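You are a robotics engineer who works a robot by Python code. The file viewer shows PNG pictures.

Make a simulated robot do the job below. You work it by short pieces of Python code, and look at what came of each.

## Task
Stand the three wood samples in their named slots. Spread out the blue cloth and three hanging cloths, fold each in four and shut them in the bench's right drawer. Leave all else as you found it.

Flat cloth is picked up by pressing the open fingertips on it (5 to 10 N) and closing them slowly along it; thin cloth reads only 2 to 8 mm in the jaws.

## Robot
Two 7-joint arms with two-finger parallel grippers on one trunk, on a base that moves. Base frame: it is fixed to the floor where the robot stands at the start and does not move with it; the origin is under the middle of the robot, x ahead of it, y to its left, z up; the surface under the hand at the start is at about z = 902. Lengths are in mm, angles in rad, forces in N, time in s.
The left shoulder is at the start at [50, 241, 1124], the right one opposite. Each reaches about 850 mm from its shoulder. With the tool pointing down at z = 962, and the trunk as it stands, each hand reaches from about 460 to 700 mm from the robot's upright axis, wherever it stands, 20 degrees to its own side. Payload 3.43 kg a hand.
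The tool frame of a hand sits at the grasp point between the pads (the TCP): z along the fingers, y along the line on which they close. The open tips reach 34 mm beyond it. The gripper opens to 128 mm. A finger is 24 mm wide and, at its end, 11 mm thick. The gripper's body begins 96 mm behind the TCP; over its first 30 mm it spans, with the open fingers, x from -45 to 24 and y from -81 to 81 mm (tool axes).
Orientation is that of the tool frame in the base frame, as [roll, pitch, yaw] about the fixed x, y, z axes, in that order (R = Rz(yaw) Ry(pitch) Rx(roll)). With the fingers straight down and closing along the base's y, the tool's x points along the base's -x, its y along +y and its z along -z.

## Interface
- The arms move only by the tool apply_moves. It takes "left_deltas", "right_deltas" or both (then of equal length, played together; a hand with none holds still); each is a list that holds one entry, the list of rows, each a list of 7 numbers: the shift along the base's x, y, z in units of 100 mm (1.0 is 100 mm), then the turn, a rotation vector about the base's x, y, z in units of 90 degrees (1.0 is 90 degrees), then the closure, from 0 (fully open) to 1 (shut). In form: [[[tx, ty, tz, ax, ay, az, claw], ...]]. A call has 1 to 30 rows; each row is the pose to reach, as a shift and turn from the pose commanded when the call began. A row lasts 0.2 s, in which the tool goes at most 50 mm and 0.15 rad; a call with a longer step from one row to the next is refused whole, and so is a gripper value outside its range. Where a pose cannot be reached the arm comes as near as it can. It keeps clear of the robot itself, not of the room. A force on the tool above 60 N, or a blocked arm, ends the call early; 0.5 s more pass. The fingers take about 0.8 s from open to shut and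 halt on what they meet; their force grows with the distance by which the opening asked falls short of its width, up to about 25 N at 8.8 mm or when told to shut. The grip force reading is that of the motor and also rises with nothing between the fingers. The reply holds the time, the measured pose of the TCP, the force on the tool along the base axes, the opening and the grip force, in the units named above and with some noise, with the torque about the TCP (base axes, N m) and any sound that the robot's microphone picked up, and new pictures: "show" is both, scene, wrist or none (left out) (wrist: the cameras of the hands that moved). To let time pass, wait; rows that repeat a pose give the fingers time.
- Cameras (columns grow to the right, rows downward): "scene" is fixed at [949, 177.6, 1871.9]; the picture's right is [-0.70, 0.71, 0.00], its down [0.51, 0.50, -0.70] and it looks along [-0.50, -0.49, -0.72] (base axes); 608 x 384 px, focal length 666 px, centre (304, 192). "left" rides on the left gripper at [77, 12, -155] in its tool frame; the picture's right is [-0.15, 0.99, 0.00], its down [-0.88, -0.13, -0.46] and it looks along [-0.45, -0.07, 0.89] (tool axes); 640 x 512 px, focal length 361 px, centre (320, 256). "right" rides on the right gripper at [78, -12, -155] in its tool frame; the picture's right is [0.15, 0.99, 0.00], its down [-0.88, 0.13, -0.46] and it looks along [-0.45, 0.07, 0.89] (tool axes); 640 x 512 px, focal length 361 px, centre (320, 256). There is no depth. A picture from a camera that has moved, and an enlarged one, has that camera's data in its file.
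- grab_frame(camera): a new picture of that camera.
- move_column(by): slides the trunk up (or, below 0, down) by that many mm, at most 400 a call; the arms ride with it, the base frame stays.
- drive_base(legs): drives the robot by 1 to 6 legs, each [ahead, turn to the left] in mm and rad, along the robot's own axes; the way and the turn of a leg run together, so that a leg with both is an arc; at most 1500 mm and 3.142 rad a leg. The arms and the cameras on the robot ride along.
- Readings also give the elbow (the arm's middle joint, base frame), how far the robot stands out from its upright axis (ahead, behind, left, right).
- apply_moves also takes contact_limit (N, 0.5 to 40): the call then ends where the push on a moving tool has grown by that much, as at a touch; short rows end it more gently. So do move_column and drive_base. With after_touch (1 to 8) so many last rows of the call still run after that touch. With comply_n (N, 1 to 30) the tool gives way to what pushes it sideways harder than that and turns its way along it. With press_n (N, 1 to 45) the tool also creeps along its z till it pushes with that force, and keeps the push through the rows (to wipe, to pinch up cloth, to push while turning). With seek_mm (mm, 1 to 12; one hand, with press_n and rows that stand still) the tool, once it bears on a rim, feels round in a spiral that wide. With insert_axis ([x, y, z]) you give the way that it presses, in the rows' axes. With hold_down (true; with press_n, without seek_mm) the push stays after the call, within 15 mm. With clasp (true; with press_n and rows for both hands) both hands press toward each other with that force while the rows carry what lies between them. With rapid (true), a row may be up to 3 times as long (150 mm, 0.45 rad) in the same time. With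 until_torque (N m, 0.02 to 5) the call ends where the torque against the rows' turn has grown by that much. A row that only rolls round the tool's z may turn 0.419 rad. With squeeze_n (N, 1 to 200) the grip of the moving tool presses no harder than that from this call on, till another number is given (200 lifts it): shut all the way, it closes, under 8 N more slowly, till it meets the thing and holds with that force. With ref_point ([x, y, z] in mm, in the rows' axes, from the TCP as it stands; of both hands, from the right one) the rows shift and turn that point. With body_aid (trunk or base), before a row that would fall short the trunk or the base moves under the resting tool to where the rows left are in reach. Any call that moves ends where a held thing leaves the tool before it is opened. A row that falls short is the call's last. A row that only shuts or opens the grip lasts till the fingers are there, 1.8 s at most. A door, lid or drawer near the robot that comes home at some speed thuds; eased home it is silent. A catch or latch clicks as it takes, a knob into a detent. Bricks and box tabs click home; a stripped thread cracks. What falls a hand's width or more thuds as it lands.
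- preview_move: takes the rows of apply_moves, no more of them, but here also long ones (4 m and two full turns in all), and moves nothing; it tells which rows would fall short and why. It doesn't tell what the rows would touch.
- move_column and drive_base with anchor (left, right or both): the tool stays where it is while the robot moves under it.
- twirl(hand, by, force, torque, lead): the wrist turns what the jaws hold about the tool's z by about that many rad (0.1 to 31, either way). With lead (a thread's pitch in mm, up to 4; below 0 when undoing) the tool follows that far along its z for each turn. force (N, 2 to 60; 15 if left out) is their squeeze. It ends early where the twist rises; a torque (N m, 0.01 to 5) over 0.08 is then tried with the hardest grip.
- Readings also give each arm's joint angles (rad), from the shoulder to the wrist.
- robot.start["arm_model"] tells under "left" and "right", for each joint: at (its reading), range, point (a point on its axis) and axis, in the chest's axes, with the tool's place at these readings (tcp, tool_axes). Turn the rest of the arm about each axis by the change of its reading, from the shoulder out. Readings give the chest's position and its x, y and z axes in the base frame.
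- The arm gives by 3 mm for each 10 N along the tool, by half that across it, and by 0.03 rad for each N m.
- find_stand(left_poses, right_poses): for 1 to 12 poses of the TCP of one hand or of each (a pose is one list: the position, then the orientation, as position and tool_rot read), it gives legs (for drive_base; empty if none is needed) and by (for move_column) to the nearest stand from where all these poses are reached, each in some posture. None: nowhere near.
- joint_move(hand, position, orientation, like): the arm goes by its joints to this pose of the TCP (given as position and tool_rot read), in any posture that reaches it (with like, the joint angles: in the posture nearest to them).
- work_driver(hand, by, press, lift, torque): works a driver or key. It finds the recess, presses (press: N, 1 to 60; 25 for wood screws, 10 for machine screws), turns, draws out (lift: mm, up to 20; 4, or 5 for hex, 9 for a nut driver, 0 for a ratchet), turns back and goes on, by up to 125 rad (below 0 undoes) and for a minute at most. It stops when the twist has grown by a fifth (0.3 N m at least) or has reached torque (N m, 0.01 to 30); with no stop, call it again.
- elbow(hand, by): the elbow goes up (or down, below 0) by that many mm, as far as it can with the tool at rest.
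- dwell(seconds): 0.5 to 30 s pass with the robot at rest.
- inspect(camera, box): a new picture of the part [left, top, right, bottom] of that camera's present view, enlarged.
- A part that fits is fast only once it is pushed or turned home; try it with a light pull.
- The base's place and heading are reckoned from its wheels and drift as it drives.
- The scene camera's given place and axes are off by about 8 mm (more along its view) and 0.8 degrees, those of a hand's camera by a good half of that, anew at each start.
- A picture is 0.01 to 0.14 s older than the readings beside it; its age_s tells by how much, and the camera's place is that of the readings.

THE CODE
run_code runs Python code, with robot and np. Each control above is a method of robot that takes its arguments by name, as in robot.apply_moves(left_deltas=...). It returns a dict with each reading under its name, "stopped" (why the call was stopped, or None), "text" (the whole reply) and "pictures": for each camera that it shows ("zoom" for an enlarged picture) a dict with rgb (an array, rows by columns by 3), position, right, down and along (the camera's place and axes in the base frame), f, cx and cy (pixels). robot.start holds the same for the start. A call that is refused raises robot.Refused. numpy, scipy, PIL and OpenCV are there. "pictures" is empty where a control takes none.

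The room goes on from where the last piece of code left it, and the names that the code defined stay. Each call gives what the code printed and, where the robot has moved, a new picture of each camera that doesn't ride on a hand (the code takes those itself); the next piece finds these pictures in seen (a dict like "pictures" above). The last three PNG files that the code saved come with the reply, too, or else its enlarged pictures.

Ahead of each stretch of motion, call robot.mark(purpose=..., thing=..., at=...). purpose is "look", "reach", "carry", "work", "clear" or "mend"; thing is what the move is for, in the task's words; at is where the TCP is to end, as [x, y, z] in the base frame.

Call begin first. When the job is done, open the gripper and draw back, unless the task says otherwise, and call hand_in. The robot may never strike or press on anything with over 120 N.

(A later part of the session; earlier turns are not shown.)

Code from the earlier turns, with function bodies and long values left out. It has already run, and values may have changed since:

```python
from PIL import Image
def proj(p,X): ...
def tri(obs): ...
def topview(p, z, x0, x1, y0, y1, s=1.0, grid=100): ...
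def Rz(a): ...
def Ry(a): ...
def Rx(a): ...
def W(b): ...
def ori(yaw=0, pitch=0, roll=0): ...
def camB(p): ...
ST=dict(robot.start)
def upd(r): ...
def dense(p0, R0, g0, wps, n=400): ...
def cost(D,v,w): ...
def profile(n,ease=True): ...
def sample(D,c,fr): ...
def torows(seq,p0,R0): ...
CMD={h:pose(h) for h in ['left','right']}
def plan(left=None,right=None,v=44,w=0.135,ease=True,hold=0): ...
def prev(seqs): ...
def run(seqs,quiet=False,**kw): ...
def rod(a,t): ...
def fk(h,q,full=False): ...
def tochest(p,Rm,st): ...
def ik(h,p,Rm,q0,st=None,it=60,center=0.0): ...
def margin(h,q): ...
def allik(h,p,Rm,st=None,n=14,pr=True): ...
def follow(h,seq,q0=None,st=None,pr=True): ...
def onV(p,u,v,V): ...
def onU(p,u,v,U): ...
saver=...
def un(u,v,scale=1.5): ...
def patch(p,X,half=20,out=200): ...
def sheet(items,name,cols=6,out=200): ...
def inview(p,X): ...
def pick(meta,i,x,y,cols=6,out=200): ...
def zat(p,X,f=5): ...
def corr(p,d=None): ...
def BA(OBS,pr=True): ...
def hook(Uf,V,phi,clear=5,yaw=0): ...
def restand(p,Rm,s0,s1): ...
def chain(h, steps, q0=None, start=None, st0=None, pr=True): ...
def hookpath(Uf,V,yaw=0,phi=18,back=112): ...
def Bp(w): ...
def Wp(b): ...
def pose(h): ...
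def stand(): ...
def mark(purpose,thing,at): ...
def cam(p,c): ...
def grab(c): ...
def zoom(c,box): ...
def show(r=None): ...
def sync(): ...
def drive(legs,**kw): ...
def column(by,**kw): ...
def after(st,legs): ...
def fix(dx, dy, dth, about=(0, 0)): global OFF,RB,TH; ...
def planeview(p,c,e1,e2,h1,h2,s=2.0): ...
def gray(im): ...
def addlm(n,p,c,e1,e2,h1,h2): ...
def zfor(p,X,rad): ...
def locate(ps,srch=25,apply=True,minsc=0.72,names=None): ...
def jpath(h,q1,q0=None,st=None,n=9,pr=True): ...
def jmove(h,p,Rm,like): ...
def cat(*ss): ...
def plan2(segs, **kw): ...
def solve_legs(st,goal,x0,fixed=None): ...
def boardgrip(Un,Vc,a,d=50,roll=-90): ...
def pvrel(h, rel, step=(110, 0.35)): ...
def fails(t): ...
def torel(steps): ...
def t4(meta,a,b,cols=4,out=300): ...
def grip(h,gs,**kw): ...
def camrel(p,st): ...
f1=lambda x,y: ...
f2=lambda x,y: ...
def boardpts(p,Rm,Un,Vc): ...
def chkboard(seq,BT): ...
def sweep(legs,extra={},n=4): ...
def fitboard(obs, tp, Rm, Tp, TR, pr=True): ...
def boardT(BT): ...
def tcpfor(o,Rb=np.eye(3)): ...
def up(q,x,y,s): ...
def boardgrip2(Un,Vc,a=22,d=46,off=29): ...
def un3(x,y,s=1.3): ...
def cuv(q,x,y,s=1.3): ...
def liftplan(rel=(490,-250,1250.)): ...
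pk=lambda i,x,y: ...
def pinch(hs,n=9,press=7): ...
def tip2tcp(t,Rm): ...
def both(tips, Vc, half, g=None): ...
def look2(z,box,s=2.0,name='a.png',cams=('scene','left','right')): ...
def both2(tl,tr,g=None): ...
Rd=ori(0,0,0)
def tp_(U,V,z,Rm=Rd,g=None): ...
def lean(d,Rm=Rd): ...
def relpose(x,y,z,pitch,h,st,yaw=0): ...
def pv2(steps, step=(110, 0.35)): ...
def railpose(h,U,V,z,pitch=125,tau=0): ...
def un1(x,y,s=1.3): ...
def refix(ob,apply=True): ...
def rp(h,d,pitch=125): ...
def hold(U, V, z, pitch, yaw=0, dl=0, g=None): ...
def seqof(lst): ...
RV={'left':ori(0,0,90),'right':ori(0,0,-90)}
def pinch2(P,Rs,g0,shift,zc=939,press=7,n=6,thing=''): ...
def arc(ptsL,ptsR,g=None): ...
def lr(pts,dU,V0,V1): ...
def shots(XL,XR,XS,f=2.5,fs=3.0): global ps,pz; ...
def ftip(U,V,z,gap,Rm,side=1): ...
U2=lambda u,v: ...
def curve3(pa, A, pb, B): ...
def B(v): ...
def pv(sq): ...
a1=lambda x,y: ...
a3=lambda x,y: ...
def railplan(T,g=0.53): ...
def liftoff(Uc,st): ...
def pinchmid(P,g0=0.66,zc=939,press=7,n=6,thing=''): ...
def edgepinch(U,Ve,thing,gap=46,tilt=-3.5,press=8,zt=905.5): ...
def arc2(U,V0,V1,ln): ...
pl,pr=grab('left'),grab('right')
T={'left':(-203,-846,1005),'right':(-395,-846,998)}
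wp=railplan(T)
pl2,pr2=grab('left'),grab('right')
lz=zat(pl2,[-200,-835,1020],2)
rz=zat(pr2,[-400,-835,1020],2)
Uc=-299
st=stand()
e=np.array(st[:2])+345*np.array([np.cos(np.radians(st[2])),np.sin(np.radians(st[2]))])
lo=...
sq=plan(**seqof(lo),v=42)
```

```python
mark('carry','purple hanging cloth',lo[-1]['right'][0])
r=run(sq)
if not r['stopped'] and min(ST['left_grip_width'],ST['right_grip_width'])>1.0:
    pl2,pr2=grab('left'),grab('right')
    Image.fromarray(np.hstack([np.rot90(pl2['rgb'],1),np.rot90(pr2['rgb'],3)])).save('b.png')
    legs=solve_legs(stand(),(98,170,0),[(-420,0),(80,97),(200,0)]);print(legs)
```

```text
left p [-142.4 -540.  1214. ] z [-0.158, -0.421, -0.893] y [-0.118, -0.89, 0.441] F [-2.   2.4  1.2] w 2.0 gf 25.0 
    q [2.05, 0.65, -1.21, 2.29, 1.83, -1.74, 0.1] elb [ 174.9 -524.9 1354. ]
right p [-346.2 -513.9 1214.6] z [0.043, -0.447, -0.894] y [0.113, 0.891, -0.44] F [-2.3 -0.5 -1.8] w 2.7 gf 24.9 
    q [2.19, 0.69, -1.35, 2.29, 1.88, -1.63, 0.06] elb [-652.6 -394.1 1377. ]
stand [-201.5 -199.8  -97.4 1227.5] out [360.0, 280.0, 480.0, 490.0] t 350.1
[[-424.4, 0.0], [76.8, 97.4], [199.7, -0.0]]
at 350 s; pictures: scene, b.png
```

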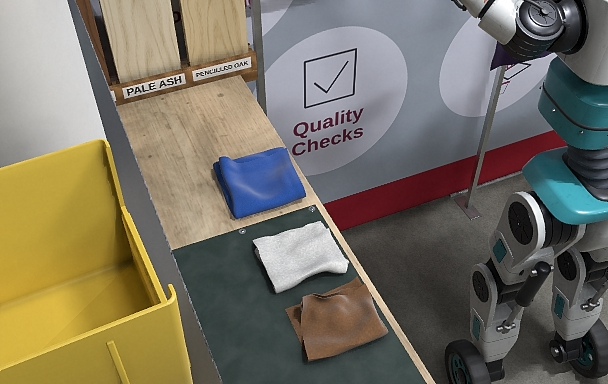

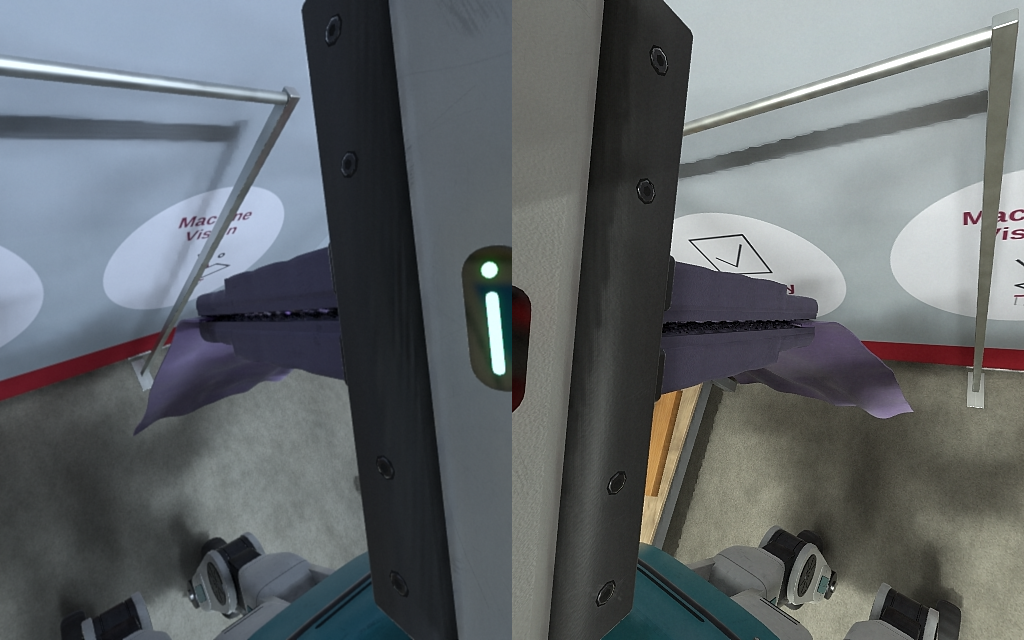

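```python
e=after(stand(),legs)
mark('carry','purple hanging cloth',restand(CMD['right'][0],np.eye(3),stand(),e)[0])
r=drive(legs)
pl2,pr2=grab('left'),grab('right')
a=topview(pl2,904,380,800,-350,450,1.3,50);b=topview(pr2,904,380,800,-350,450,1.3,50)
Image.fromarray(np.vstack([a,b])).save('a.png')
Image.fromarray(np.hstack([np.rot90(pl2['rgb'],1),np.rot90(pr2['rgb'],3)])).save('b.png')
```

```text
left p [ 422.5  280.1 1213.9] z [0.437, -0.097, -0.894] y [0.899, 0.015, 0.438] F [-3.2 -1.3  0.8] w 2.0 gf 24.8 
    q [2.05, 0.65, -1.21, 2.28, 1.83, -1.74, 0.09] elb [ 358.5  592.2 1353. ]
right p [ 427.1   75.  1214.4] z [0.435, 0.11, -0.894] y [-0.898, -0.022, -0.44] F [ 0.  -0.3 -1.7] w 2.7 gf 25.1 
    q [2.19, 0.69, -1.35, 2.29, 1.88, -1.63, 0.06] elb [ 355.1 -246.6 1377. ]
stand [  92.7  173.8    1.1 1227.5] out [360.0, 280.0, 480.0, 490.0] t 358.7
at 359 s; pictures: scene, a.png, b.png
```

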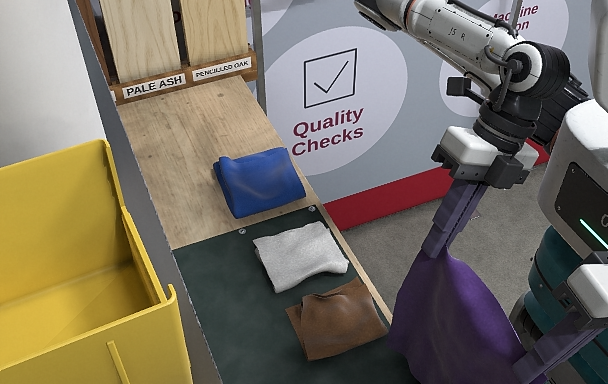

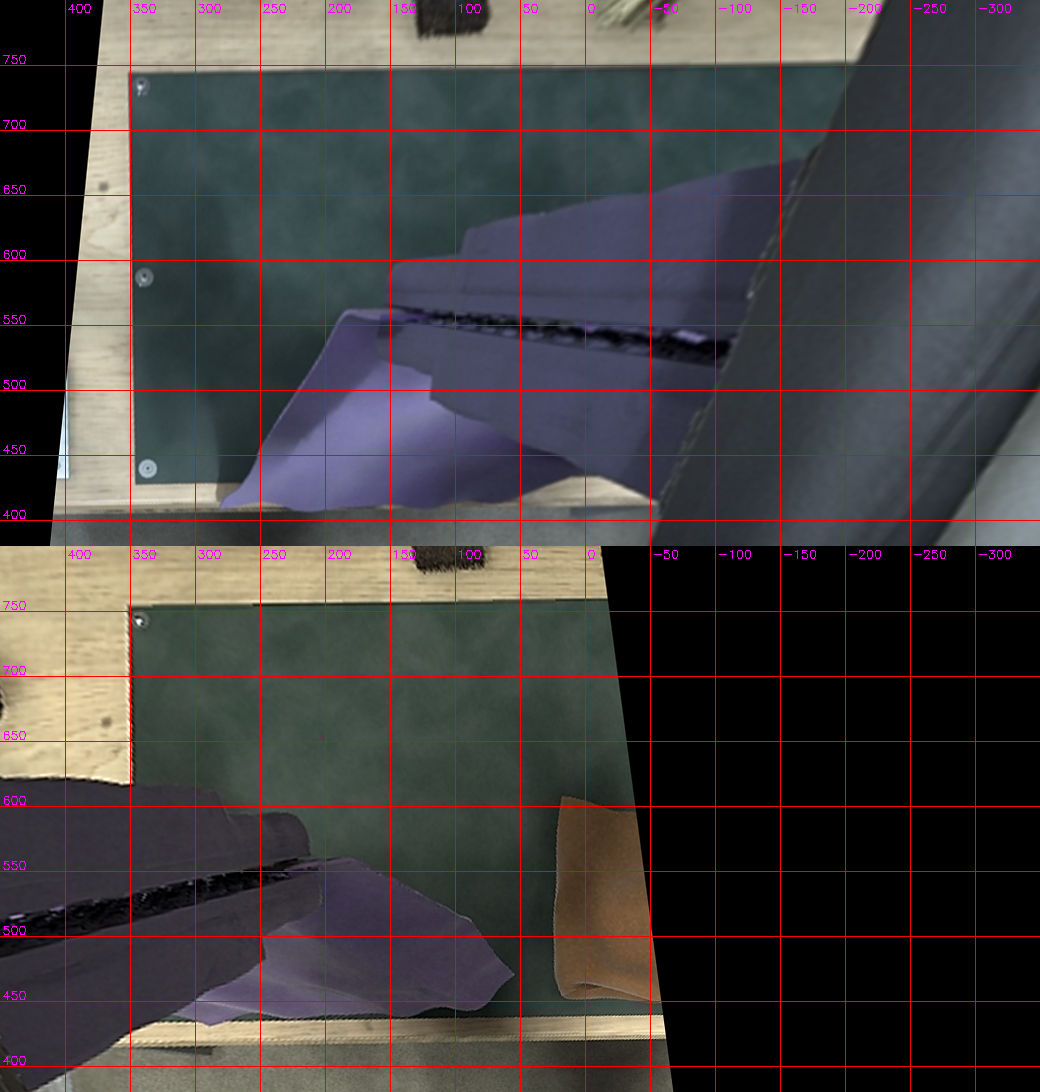

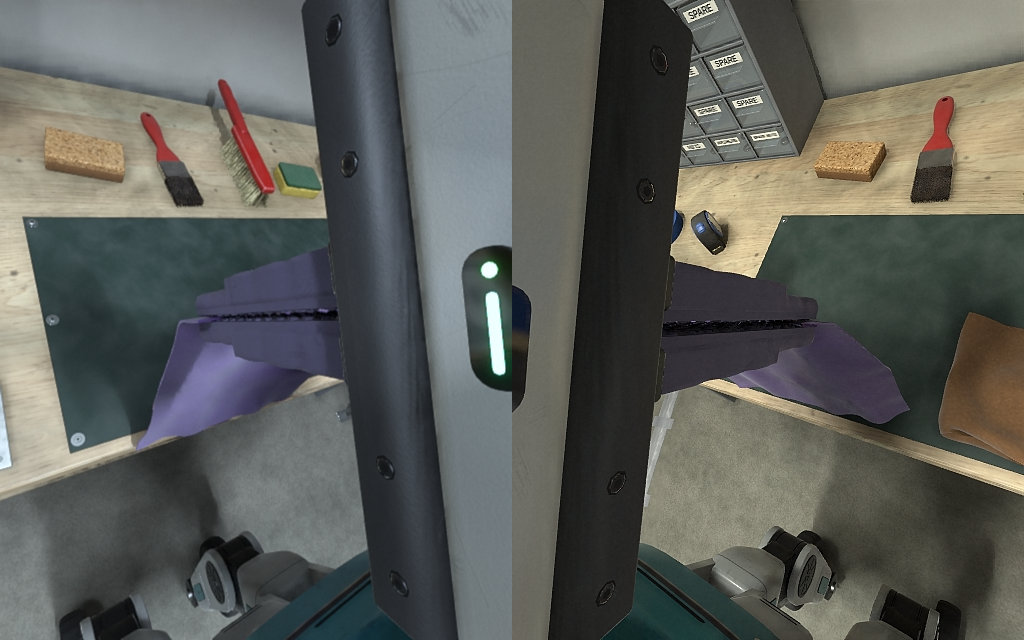

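```python
fix(2,-4,-0.85,about=(587,339));sync();print(stand(),pose('left')[0],pose('right')[0])
import time
time.sleep(2.0)
Vc=173
lay=[hold(U,Vc,z,ph,0,g=1.0) for U,z,ph in [(450,1163,26),(516,1106,24),(616,1004,16),(686,937,7),(713,916,-3)]]
sq=plan(**seqof(lay),v=34)
res=pv(sq);print(res)
if 'every' in res[1]:
    mark('carry','purple hanging cloth',lay[-1]['right'][0])
    r=run(sq)
    ps=look2(905,(400,780,-10,360),1.6,cams=('left','right'))
```

```text
(np.float64(92.28938851177334), np.float64(177.11458239346183), np.float64(0.2518698560251565), 1227.5) [ 423.7  278.5 1213.9] [ 425.2   73.4 1214.4]
(14, 'every row is in reach')
left p [714.2 275.1 949.4] z [-0.05, -0.105, -0.993] y [0.999, 0.002, -0.05] F [-3.1 -2.2  0.1] w 2.0 gf 25.0 
    q [1.47, 0.06, -1.51, 0.55, 1.59, -1.51, -1.1] elb [ 450.   418.8 1202. ]
right p [714.   70.6 949.3] z [-0.049, 0.108, -0.993] y [-0.999, -0.006, 0.048] F [-0.3  1.4  0.6] w 2.7 gf 25.6 
    q [1.51, 0.12, -1.63, 0.62, 1.71, -1.47, -1.08] elb [ 454.2  -82.1 1210. ]
stand [  92.7  177.2    0.3 1230.9] out [690.0, 280.0, 300.0, 320.0] t 365.4
at 366 s; pictures: scene, a.png
```

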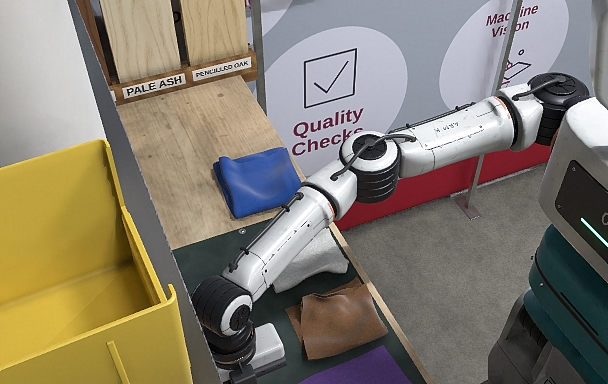

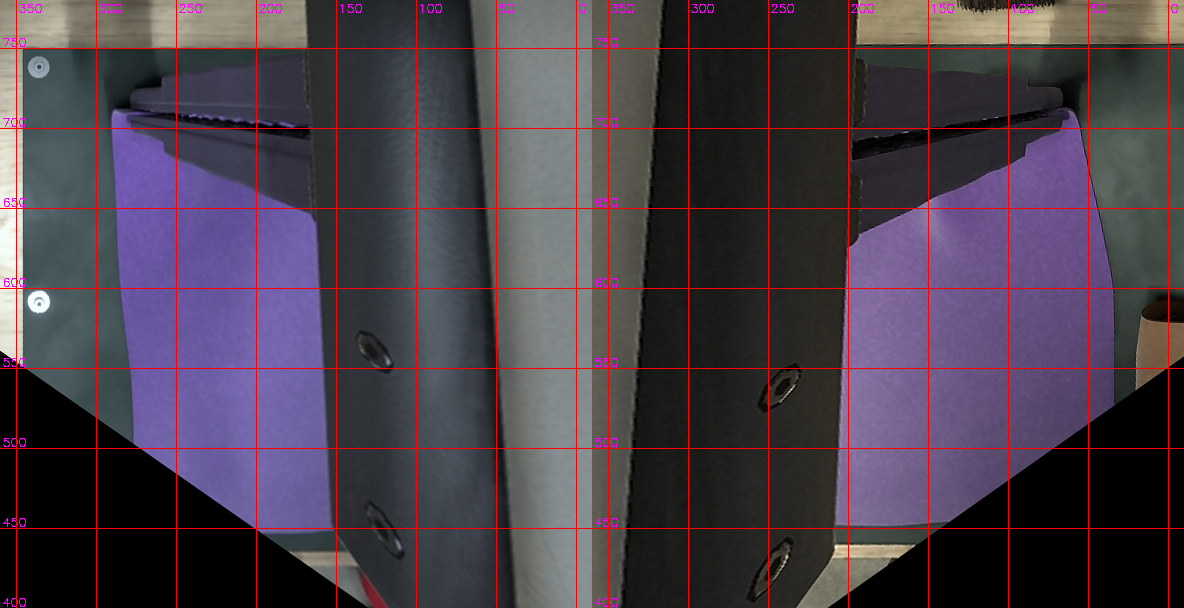

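```python
sync()
mark('clear','purple cloth',[596,58,1005])
sq=cat({h:[(CMD[h][0],CMD[h][1],0.66)]*2 for h in CMD},plan(left=[([712,273,990],CMD['left'][1],0.66),([660,268,1015],RV['left'],0.66),([596,263,1005],RV['left'],0.66)],right=[([712,71,990],CMD['right'][1],0.66),([660,64,1015],RV['right'],0.66),([596,58,1005],RV['right'],0.66)],v=36))
print(pv(sq))
r=run(sq)
r=upd(robot.dwell(seconds=1.0))
ps=look2(905,(400,780,-10,360),1.9,cams=('left','right'))
```

```text
(8, 'every row is in reach')
left p [ 596.6  263.  1005.6] z [0.002, 0.003, -1.0] y [1.0, 0.003, 0.002] F [-2.6 -0.9  0.6] w 43.5 gf 0.0 
    q [1.6, 0.38, -1.56, 1.46, 1.59, -1.6, -0.5] elb [ 435.2  516.  1234. ]
right p [ 596.5   57.1 1006.1] z [0.002, -0.002, -1.0] y [-1.0, 0.008, -0.002] F [ 0.2 -0.5 -0.7] w 43.9 gf 0.0 
    q [1.69, 0.48, -1.69, 1.53, 1.68, -1.52, -0.52] elb [ 427.6 -190.9 1257. ]
stand [  92.7  177.2    0.3 1226.4] out [570.0, 280.0, 400.0, 430.0] t 368.4
at 369 s; pictures: scene, a.png
```

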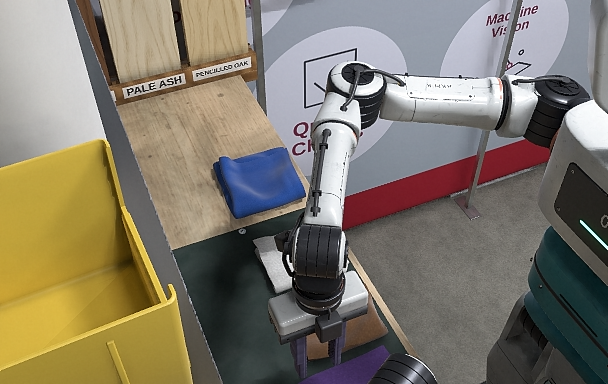

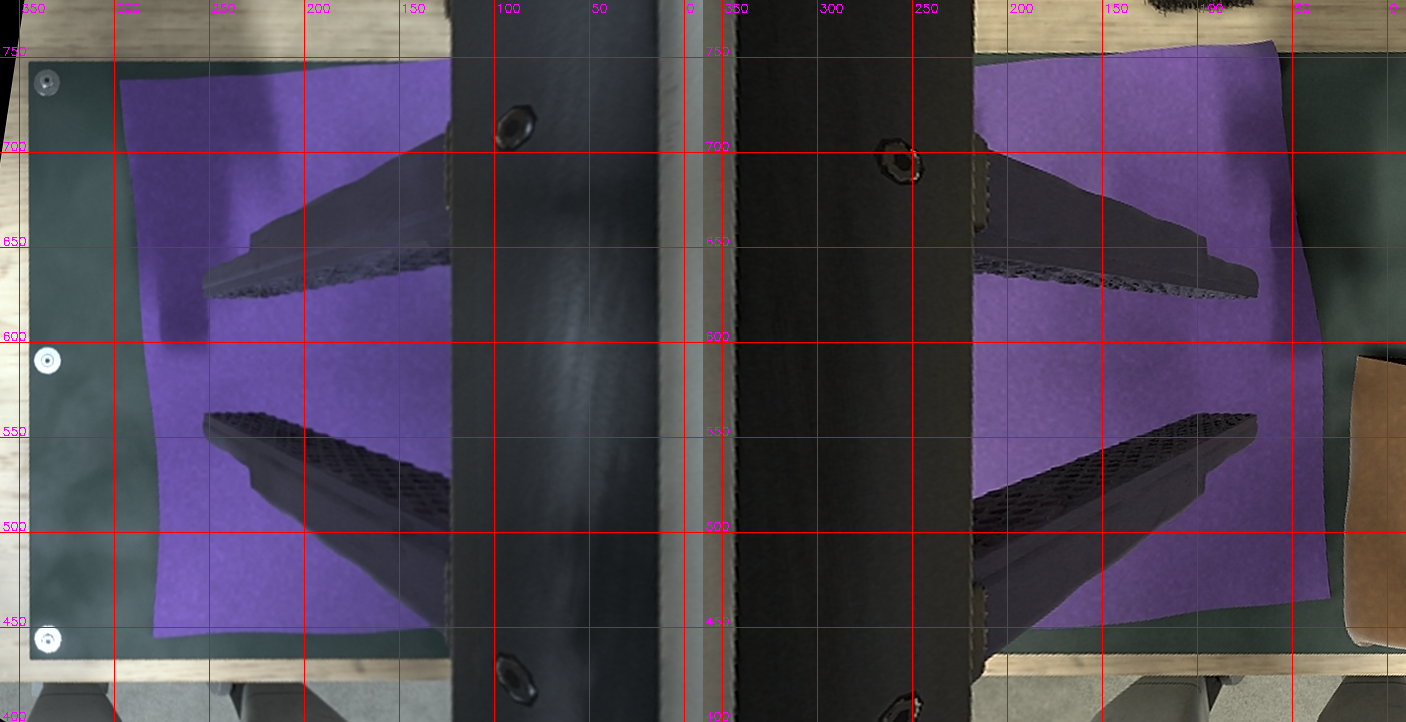

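```python
sync()
P={'left':(594,262),'right':(608,57)};g0=0.66;Ry4={h:Rz(np.radians(4))@RV[h] for h in P}
mark('reach','purple cloth',[608,57,939])
r=run(plan(**{h:[([*P[h],961],Ry4[h],g0),([*P[h],942.5],Ry4[h],g0)] for h in P},v=26),quiet=True)
mark('work','purple cloth',[608,57,939])
r=run({h:[(CMD[h][0],CMD[h][1],g) for g in [g0]*4+[1-x/128 for x in (36,28,20,13,0,0,0)]] for h in P},press_n=7)
pl2,pr2=grab('left'),grab('right')
Image.fromarray(np.hstack([np.rot90(pl2['rgb'],1),np.rot90(pr2['rgb'],3)])).save('a.png')
```

```text
left p [592.7 262.  938.6] z [0.002, 0.0, -1.0] y [0.998, 0.071, 0.002] F [-4.2 -2.7  5.5] w 2.4 gf 24.8 
    q [1.48, 0.38, -1.61, 1.46, 1.49, -1.49, -0.42] elb [ 434.2  515.6 1199. ]
right p [608.4  58.1 938.9] z [0.001, 0.004, -1.0] y [-0.997, -0.072, -0.002] F [ 0.7 -1.3  8.8] w 4.4 gf 4.2 
    q [1.57, 0.45, -1.74, 1.45, 1.59, -1.4, -0.64] elb [ 433.4 -181.2 1223. ]
stand [  92.7  177.2    0.3 1227.9] out [580.0, 280.0, 400.0, 420.0] t 378.2
at 378 s; pictures: scene, a.png
```

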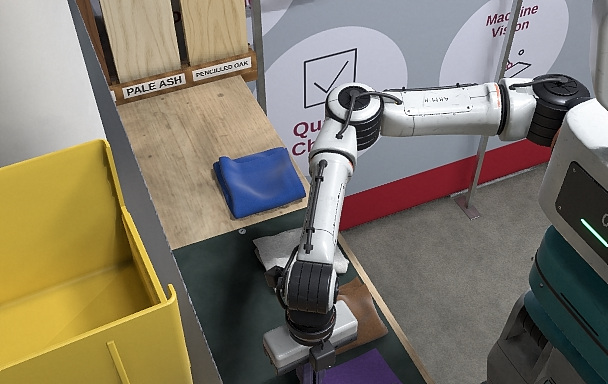

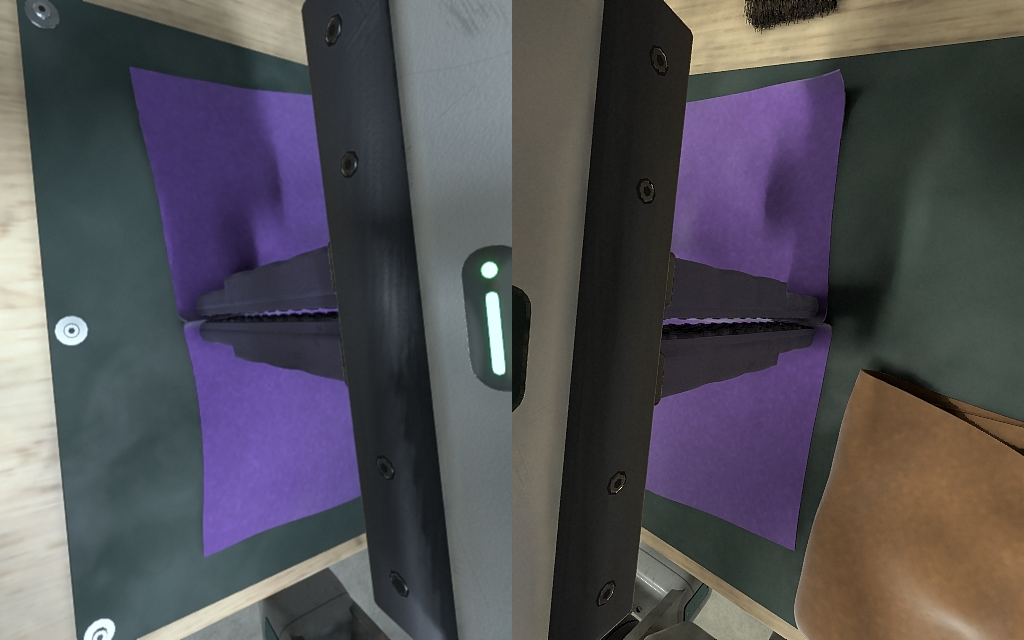

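```python
sync()
mark('work','purple cloth',[615,66,1078])
pre={h:[(CMD[h][0]+[0,0,5],CMD[h][1],0.985 if h=='right' else 1.0),(CMD[h][0]+[0,0,10],CMD[h][1],1.0)] for h in CMD}
keep=dict(CMD)
for h in CMD: CMD[h]=pre[h][-1][:2]
up=plan(**both2([(600,265,975,0),(614,271.5,1046,4)],[(610,60,975,0),(614,66,1046,4)],1.0),v=34)
CMD.update(keep)
r=run(cat(pre,up))
pl2,pr2=grab('left'),grab('right')
lz=zat(pl2,[614,280,980],1.7);rz=zat(pr2,[614,55,980],1.7)
Image.fromarray(np.hstack([np.rot90(lz['rgb'],1),np.rot90(rz['rgb'],3)])).save('a.png')
```

```text
left p [ 611.9  271.7 1075.6] z [0.061, -0.003, -0.998] y [0.998, -0.002, 0.061] F [-2.7 -3.2  0.3] w 2.4 gf 24.9 
    q [1.7, 0.39, -1.49, 1.44, 1.62, -1.68, -0.53] elb [ 431.9  519.  1266. ]
right p [ 611.    65.9 1075.1] z [0.061, -0.007, -0.998] y [-0.998, 0.002, -0.061] F [ 1.1 -0.2 -0.1] w 2.4 gf 24.9 
    q [1.79, 0.45, -1.63, 1.48, 1.71, -1.6, -0.53] elb [ 427.7 -180.2 1289. ]
stand [  92.7  177.2    0.3 1227. ] out [580.0, 280.0, 400.0, 420.0] t 380.9
at 381 s; pictures: scene, a.png
```

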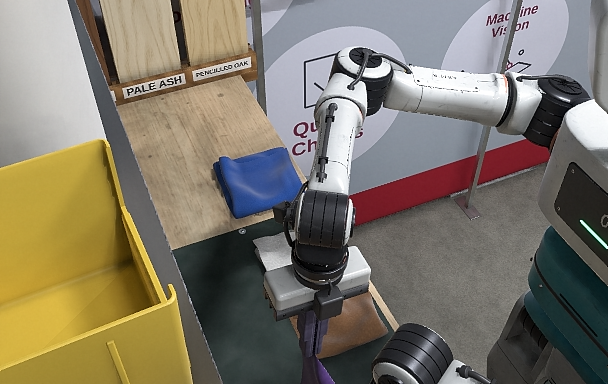

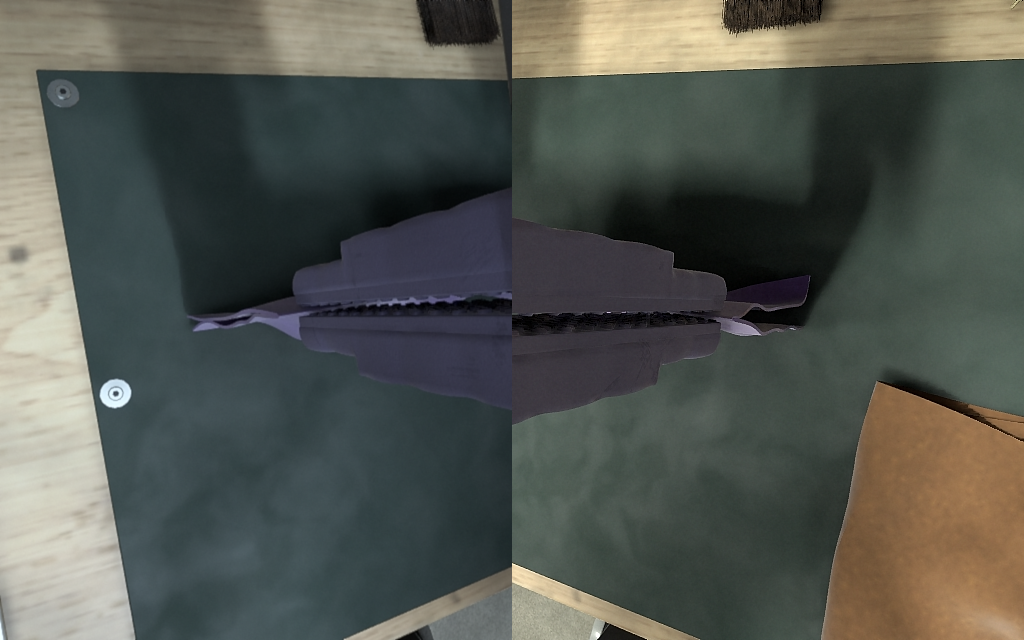

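```python
sync()
pts=[(603,1030,6),(568,1002,12),(518,955,22),(484,926,29),(468,920,30)]
sq=plan(**both2([(U,271.5,z,ph) for U,z,ph in pts],[(U,66,z,ph) for U,z,ph in pts],1.0),v=26)
print(pv(sq))
mark('work','purple cloth',sq['right'][-1][0])
r=run(sq)
ps={c:grab(c) for c in ('left','right')}
lz=zat(ps['left'],[545,285,912],2);rz=zat(ps['right'],[545,50,912],2)
Image.fromarray(np.hstack([np.rot90(lz['rgb'],1),np.rot90(rz['rgb'],3)])).resize((1536,960),Image.LANCZOS).save('a.png')
```

```text
(10, 'every row is in reach')
left p [451.3 271.9 950.1] z [0.5, -0.003, -0.866] y [0.866, -0.001, 0.5] F [-1.1 -1.6  1.4] w 2.4 gf 24.5 
    q [1.48, 0.53, -1.81, 2.43, 0.81, -1.63, 0.36] elb [ 415.5  558.8 1197. ]
right p [451.2  65.5 949.6] z [0.506, 0.001, -0.863] y [-0.863, 0.002, -0.506] F [ 2.2 -0.9 -2.5] w 2.4 gf 24.6 
    q [1.59, 0.56, -1.93, 2.47, 0.82, -1.55, 0.43] elb [ 418.2 -213.8 1226. ]
stand [  92.7  177.2    0.3 1227.2] out [390.0, 280.0, 440.0, 460.0] t 384.3
at 384 s; pictures: scene, a.png
```

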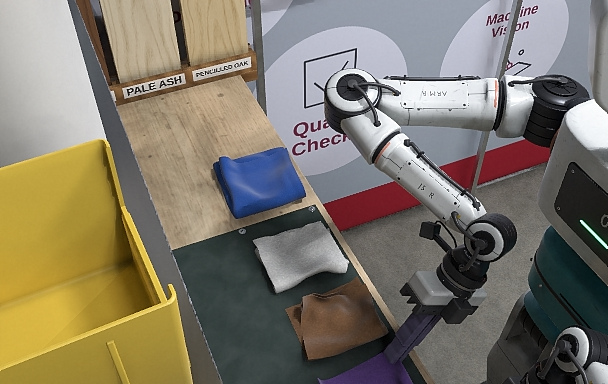

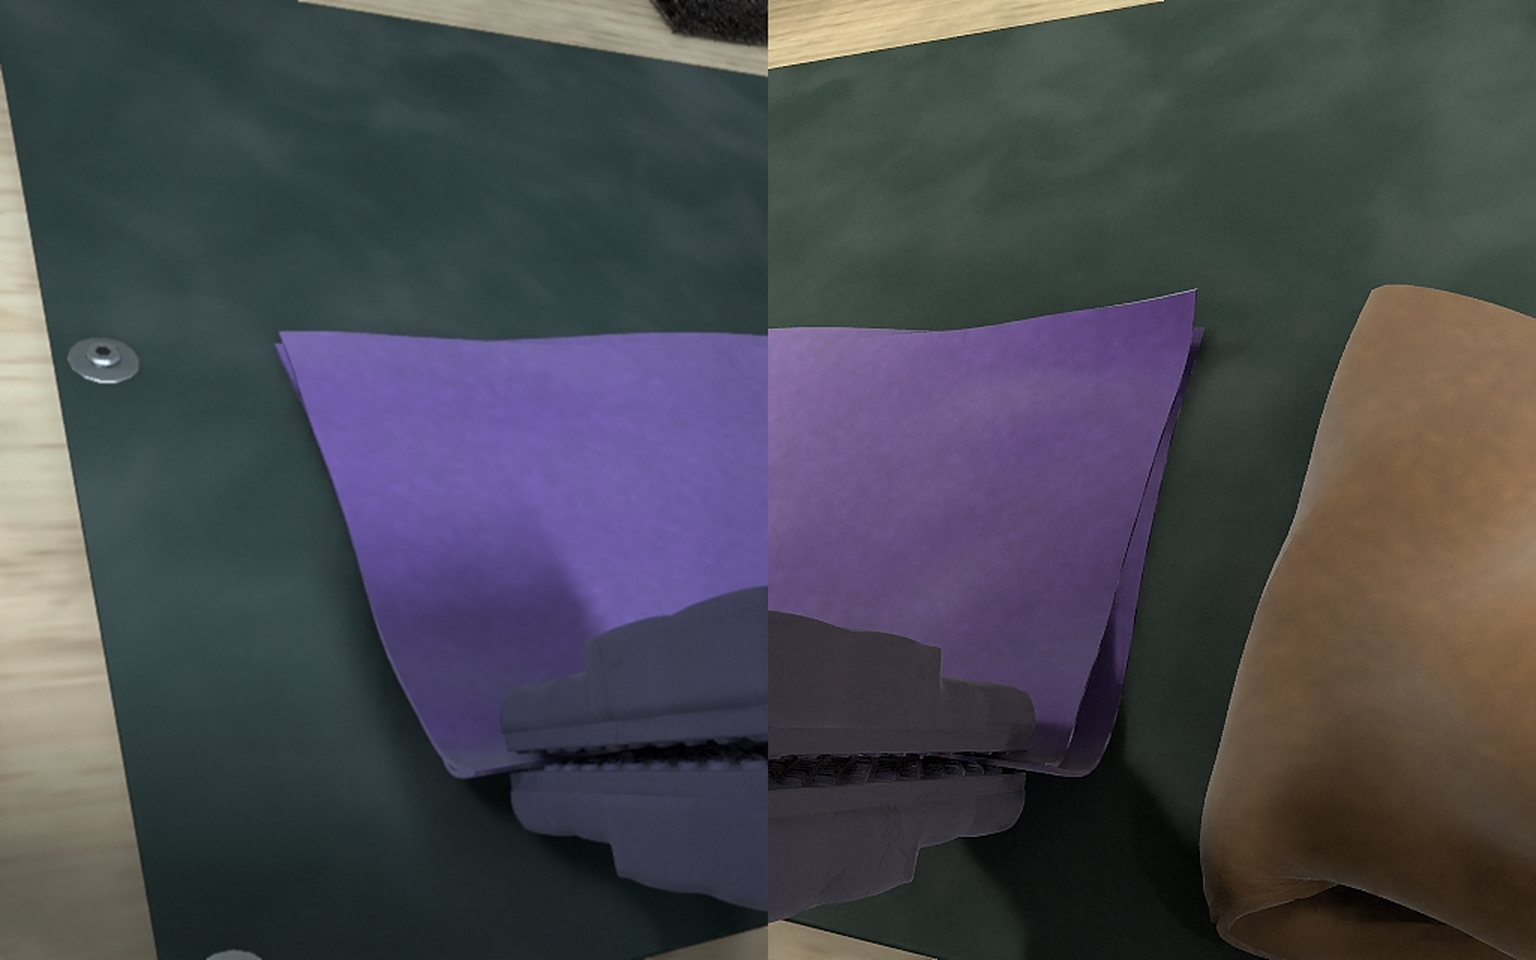

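```python
sync()
mark('clear','purple cloth',[460,-140,1070])
sq=cat({h:[(CMD[h][0]+[0,0,2],CMD[h][1],0.75)]*2 for h in CMD},
 plan(left=[([440,272,985],ori(0,26,90),0.7),([478,275,1005],ori(0,10,45),0.66),([524,276,985],Rd,0.625)],
      right=[([442,62,985],ori(0,26,-90),0.7),([465,-30,1045],ori(0,22,-90),0.6),([480,-135,1065],ori(0,24,-90),0.6)],v=40,w=0.14))
print(pv(sq))
r=run(sq)
ps=look2(907,(400,640,0,360),2.4,cams=('left',))
pr=grab('right');saver(pr,'b.png',3,1.4)
```

```text
(16, 'every row is in reach')
left p [524.1 276.1 984.7] z [-0.009, 0.006, -1.0] y [-0.003, 1.0, 0.006] F [-3.4 -1.1 -0.8] w 47.3 gf 0.1 
    q [1.42, 0.51, -1.41, 1.8, 1.47, -1.69, 1.27] elb [ 417.6  553.2 1188. ]
right p [ 480.4 -135.  1065.3] z [0.406, -0.0, -0.914] y [-0.914, -0.007, -0.406] F [ 1.7 -1.5 -1.2] w 52.4 gf 0.1 
    q [1.86, 1.45, -1.64, 2.41, 1.41, -1.45, -0.6] elb [ 202.2 -370.9 1243. ]
stand [  92.7  177.2    0.3 1227.8] out [480.0, 280.0, 440.0, 610.0] t 388.0
at 388 s; pictures: scene, a.png, b.png
```

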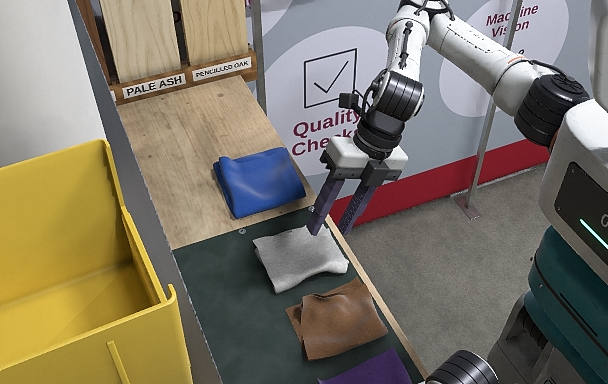

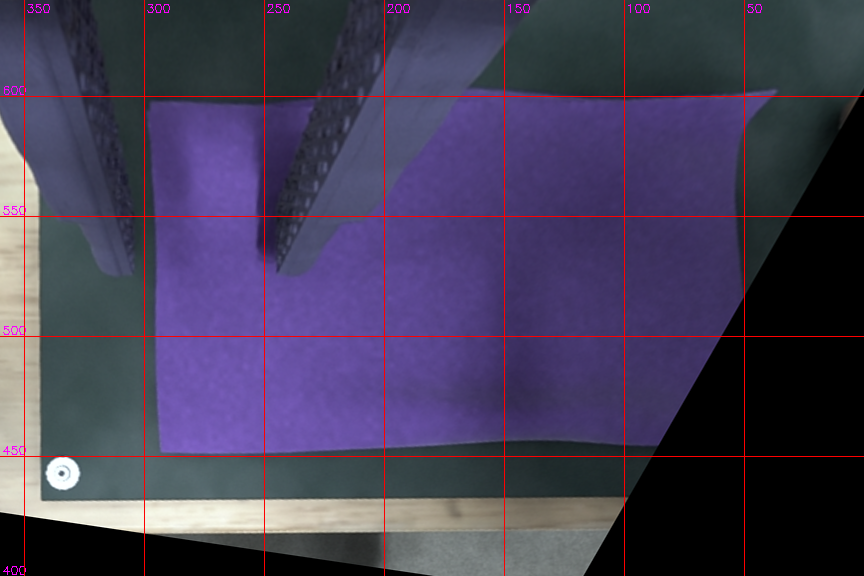

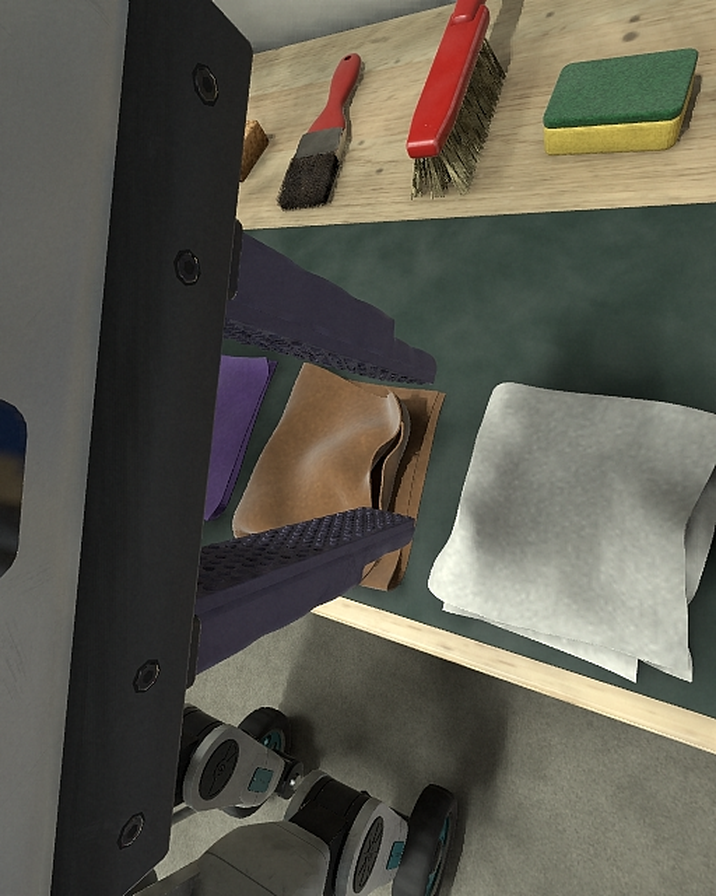

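```python
sync()
r=edgepinch(525,295.5,'purple cloth',gap=48)
p=grab('left');saver(zat(p,[525,256,915],1.6),'a.png',2,1.5)
```

```text
left p [525.  257.6 938.8] z [0.003, -0.054, -0.999] y [0.004, 0.999, -0.054] F [-3.4  3.   8.6] w 3.1 gf 25.4 
    q [1.34, 0.5, -1.45, 1.78, 1.38, -1.56, 1.26] elb [ 414.6  549.9 1164. ]
right p [ 479.7 -134.4 1065.6] z [0.406, -0.002, -0.914] y [-0.914, -0.008, -0.406] F [-0.4 -2.9 -1.5] w 52.4 gf 0.1 
    q [1.86, 1.45, -1.64, 2.41, 1.41, -1.45, -0.59] elb [ 203.1 -370.5 1242. ]
stand [  92.7  177.2    0.3 1227.3] out [480.0, 280.0, 430.0, 610.0] t 392.0
at 392 s; pictures: scene, a.png
```

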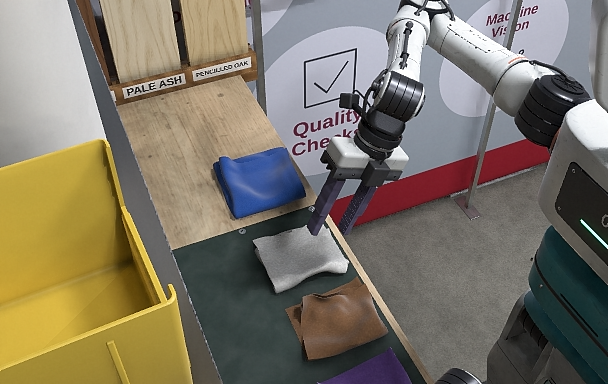

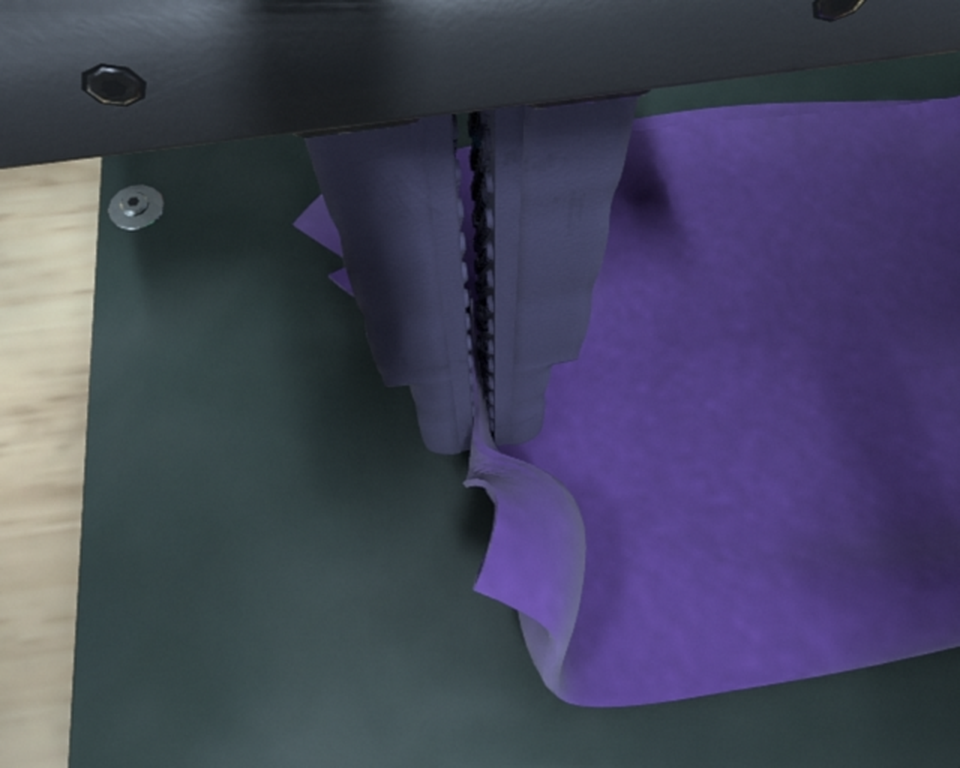

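```python
sync()
wps=arc2(525,257,97,35)
mark('work','purple cloth',wps[-1][0])
r=run(plan(left=[tp_(525,253,925,lean(-1),1.0),tp_(525,242,955,lean(2),1.0)],v=28),quiet=True)
r=drive([(0,-21)],anchor='left')
sq=plan(left=wps[1:],v=28);res=pv(sq);print(res)
if 'every' in res[1]:
    r=run(sq)
p=grab('left');saver(p,'a.png',2,1.3)
pz=zat(grab('scene'),[513,60,920],4);Image.fromarray(pz['rgb']).resize((1216,768),Image.LANCZOS).save('c.png')
```

```text
left p [525.6 236.6 985.3] z [0.002, 0.027, -1.0] y [0.004, 1.0, 0.027] F [-4.  -1.5  1. ] w 3.1 gf 25.4 
    q [1.38, 0.91, -1.37, 2.11, 1.49, -1.7, 1.54] elb [ 497.9  528.3 1192. ]
right p [ 341.2 -254.5 1064.5] z [0.378, -0.15, -0.914] y [-0.851, 0.332, -0.406] F [-0.1 -2.6 -1.5] w 52.4 gf 0.0 
    q [1.84, 1.45, -1.63, 2.42, 1.4, -1.45, -0.59] elb [  -3.8 -373.  1242. ]
stand [  97.4  174.6  -20.9 1227.8] out [430.0, 280.0, 540.0, 610.0] t 397.1
(10, 'every row is in reach')
left p [524.7  77.  957.6] z [-0.0, 0.573, -0.819] y [-0.001, 0.819, 0.573] F [-3.6 -1.3  0.1] w 3.1 gf 25.3 
    q [1.66, -0.11, -2.0, 1.12, 1.83, -1.84, 1.53] elb [ 492.8  224.2 1247. ]
right p [ 341.2 -254.6 1064.6] z [0.38, -0.15, -0.913] y [-0.85, 0.332, -0.408] F [-1.  -2.5 -1.6] w 52.4 gf 0.0 
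    q [1.84, 1.45, -1.63, 2.42, 1.4, -1.45, -0.59] elb [  -3.8 -373.  1242. ]
stand [  97.4  174.6  -20.9 1228.1] out [540.0, 280.0, 300.0, 610.0] t 399.4
at 399 s; pictures: scene, a.png, c.png
```

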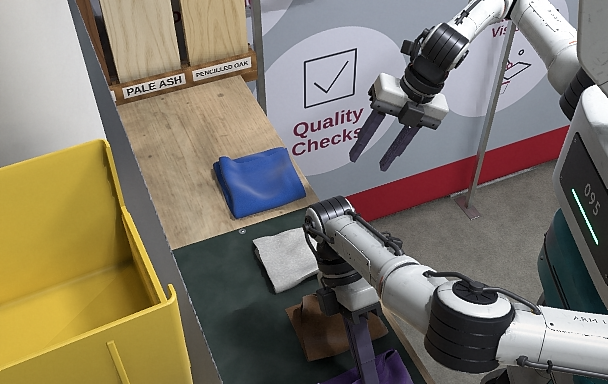

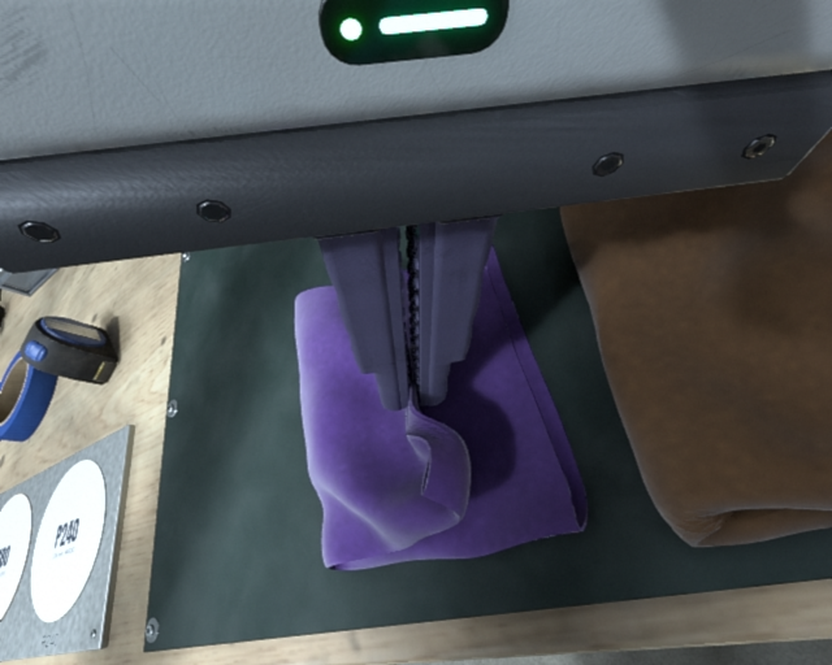

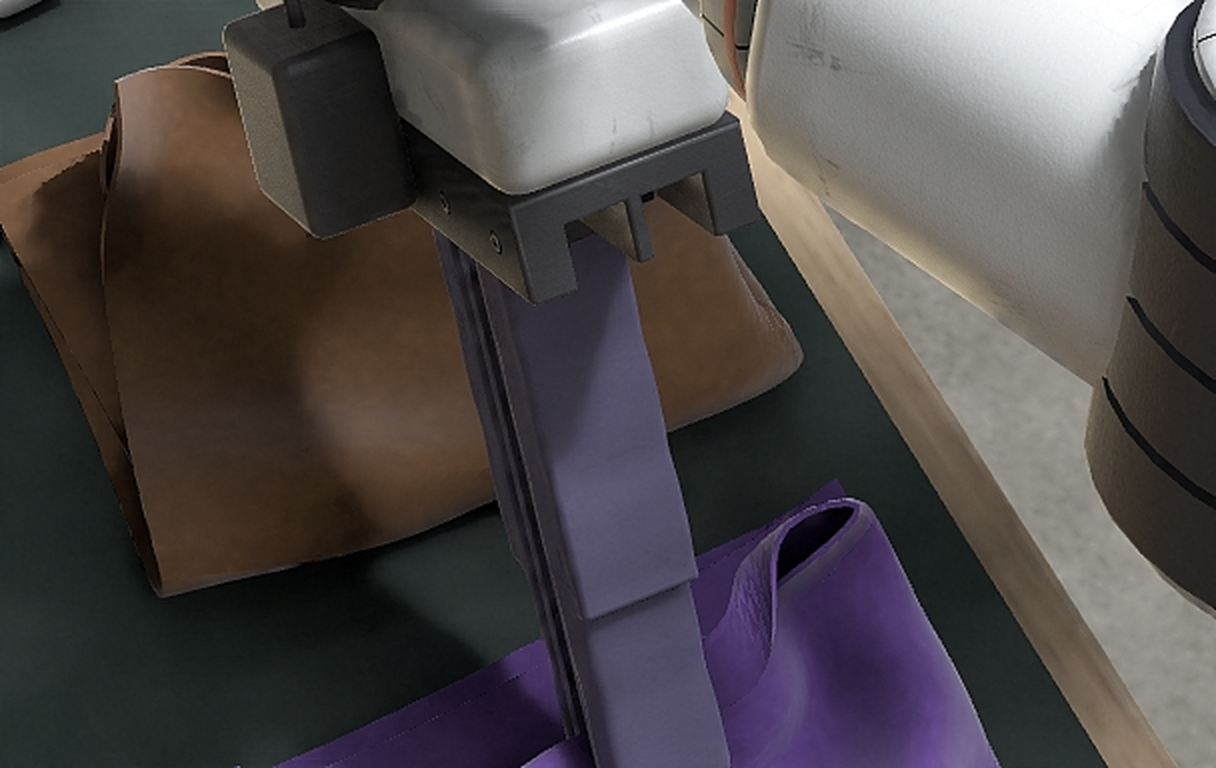

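```python
sync();mark('clear','purple cloth',tip2tcp([520,55,1010],lean(14)))
w=tp_(525,95,927,lean(35),1.0)
r=run({'left':[w,(w[0],w[1],0.74),(w[0],w[1],0.74)]},quiet=True)
sq=plan(left=[tp_(525,72,926,lean(27),0.74),tp_(525,50,929,lean(18),0.76),tp_(524,44,960,lean(16),0.74),tp_(520,55,1010,lean(12),0.62)],v=22)
print(pv(sq))
r=run(sq)
p=grab('left');saver(p,'a.png',2,1.3)
pr=grab('right');saver(pr,'b.png',3,1.4)
pz=zat(grab('scene'),[513,60,920],4);Image.fromarray(pz['rgb']).resize((1216,768),Image.LANCZOS).save('c.png')
```

```text
(8, 'every row is in reach')
left p [ 519.6   48.5 1043.8] z [0.002, 0.21, -0.978] y [0.002, 0.978, 0.21] F [-3.6 -1.8 -0.4] w 49.0 gf 0.1 
    q [1.84, 0.14, -1.78, 1.44, 1.87, -1.66, 1.62] elb [ 514.8  298.  1307. ]
right p [ 341.  -254.8 1064.5] z [0.38, -0.15, -0.913] y [-0.85, 0.332, -0.408] F [-0.4 -2.6 -1.6] w 52.4 gf 0.0 
    q [1.84, 1.45, -1.63, 2.42, 1.4, -1.45, -0.59] elb [  -3.8 -373.  1242. ]
stand [  97.4  174.6  -20.9 1228.3] out [510.0, 280.0, 330.0, 610.0] t 402.7
at 403 s; pictures: scene, a.png, b.png, c.png
```

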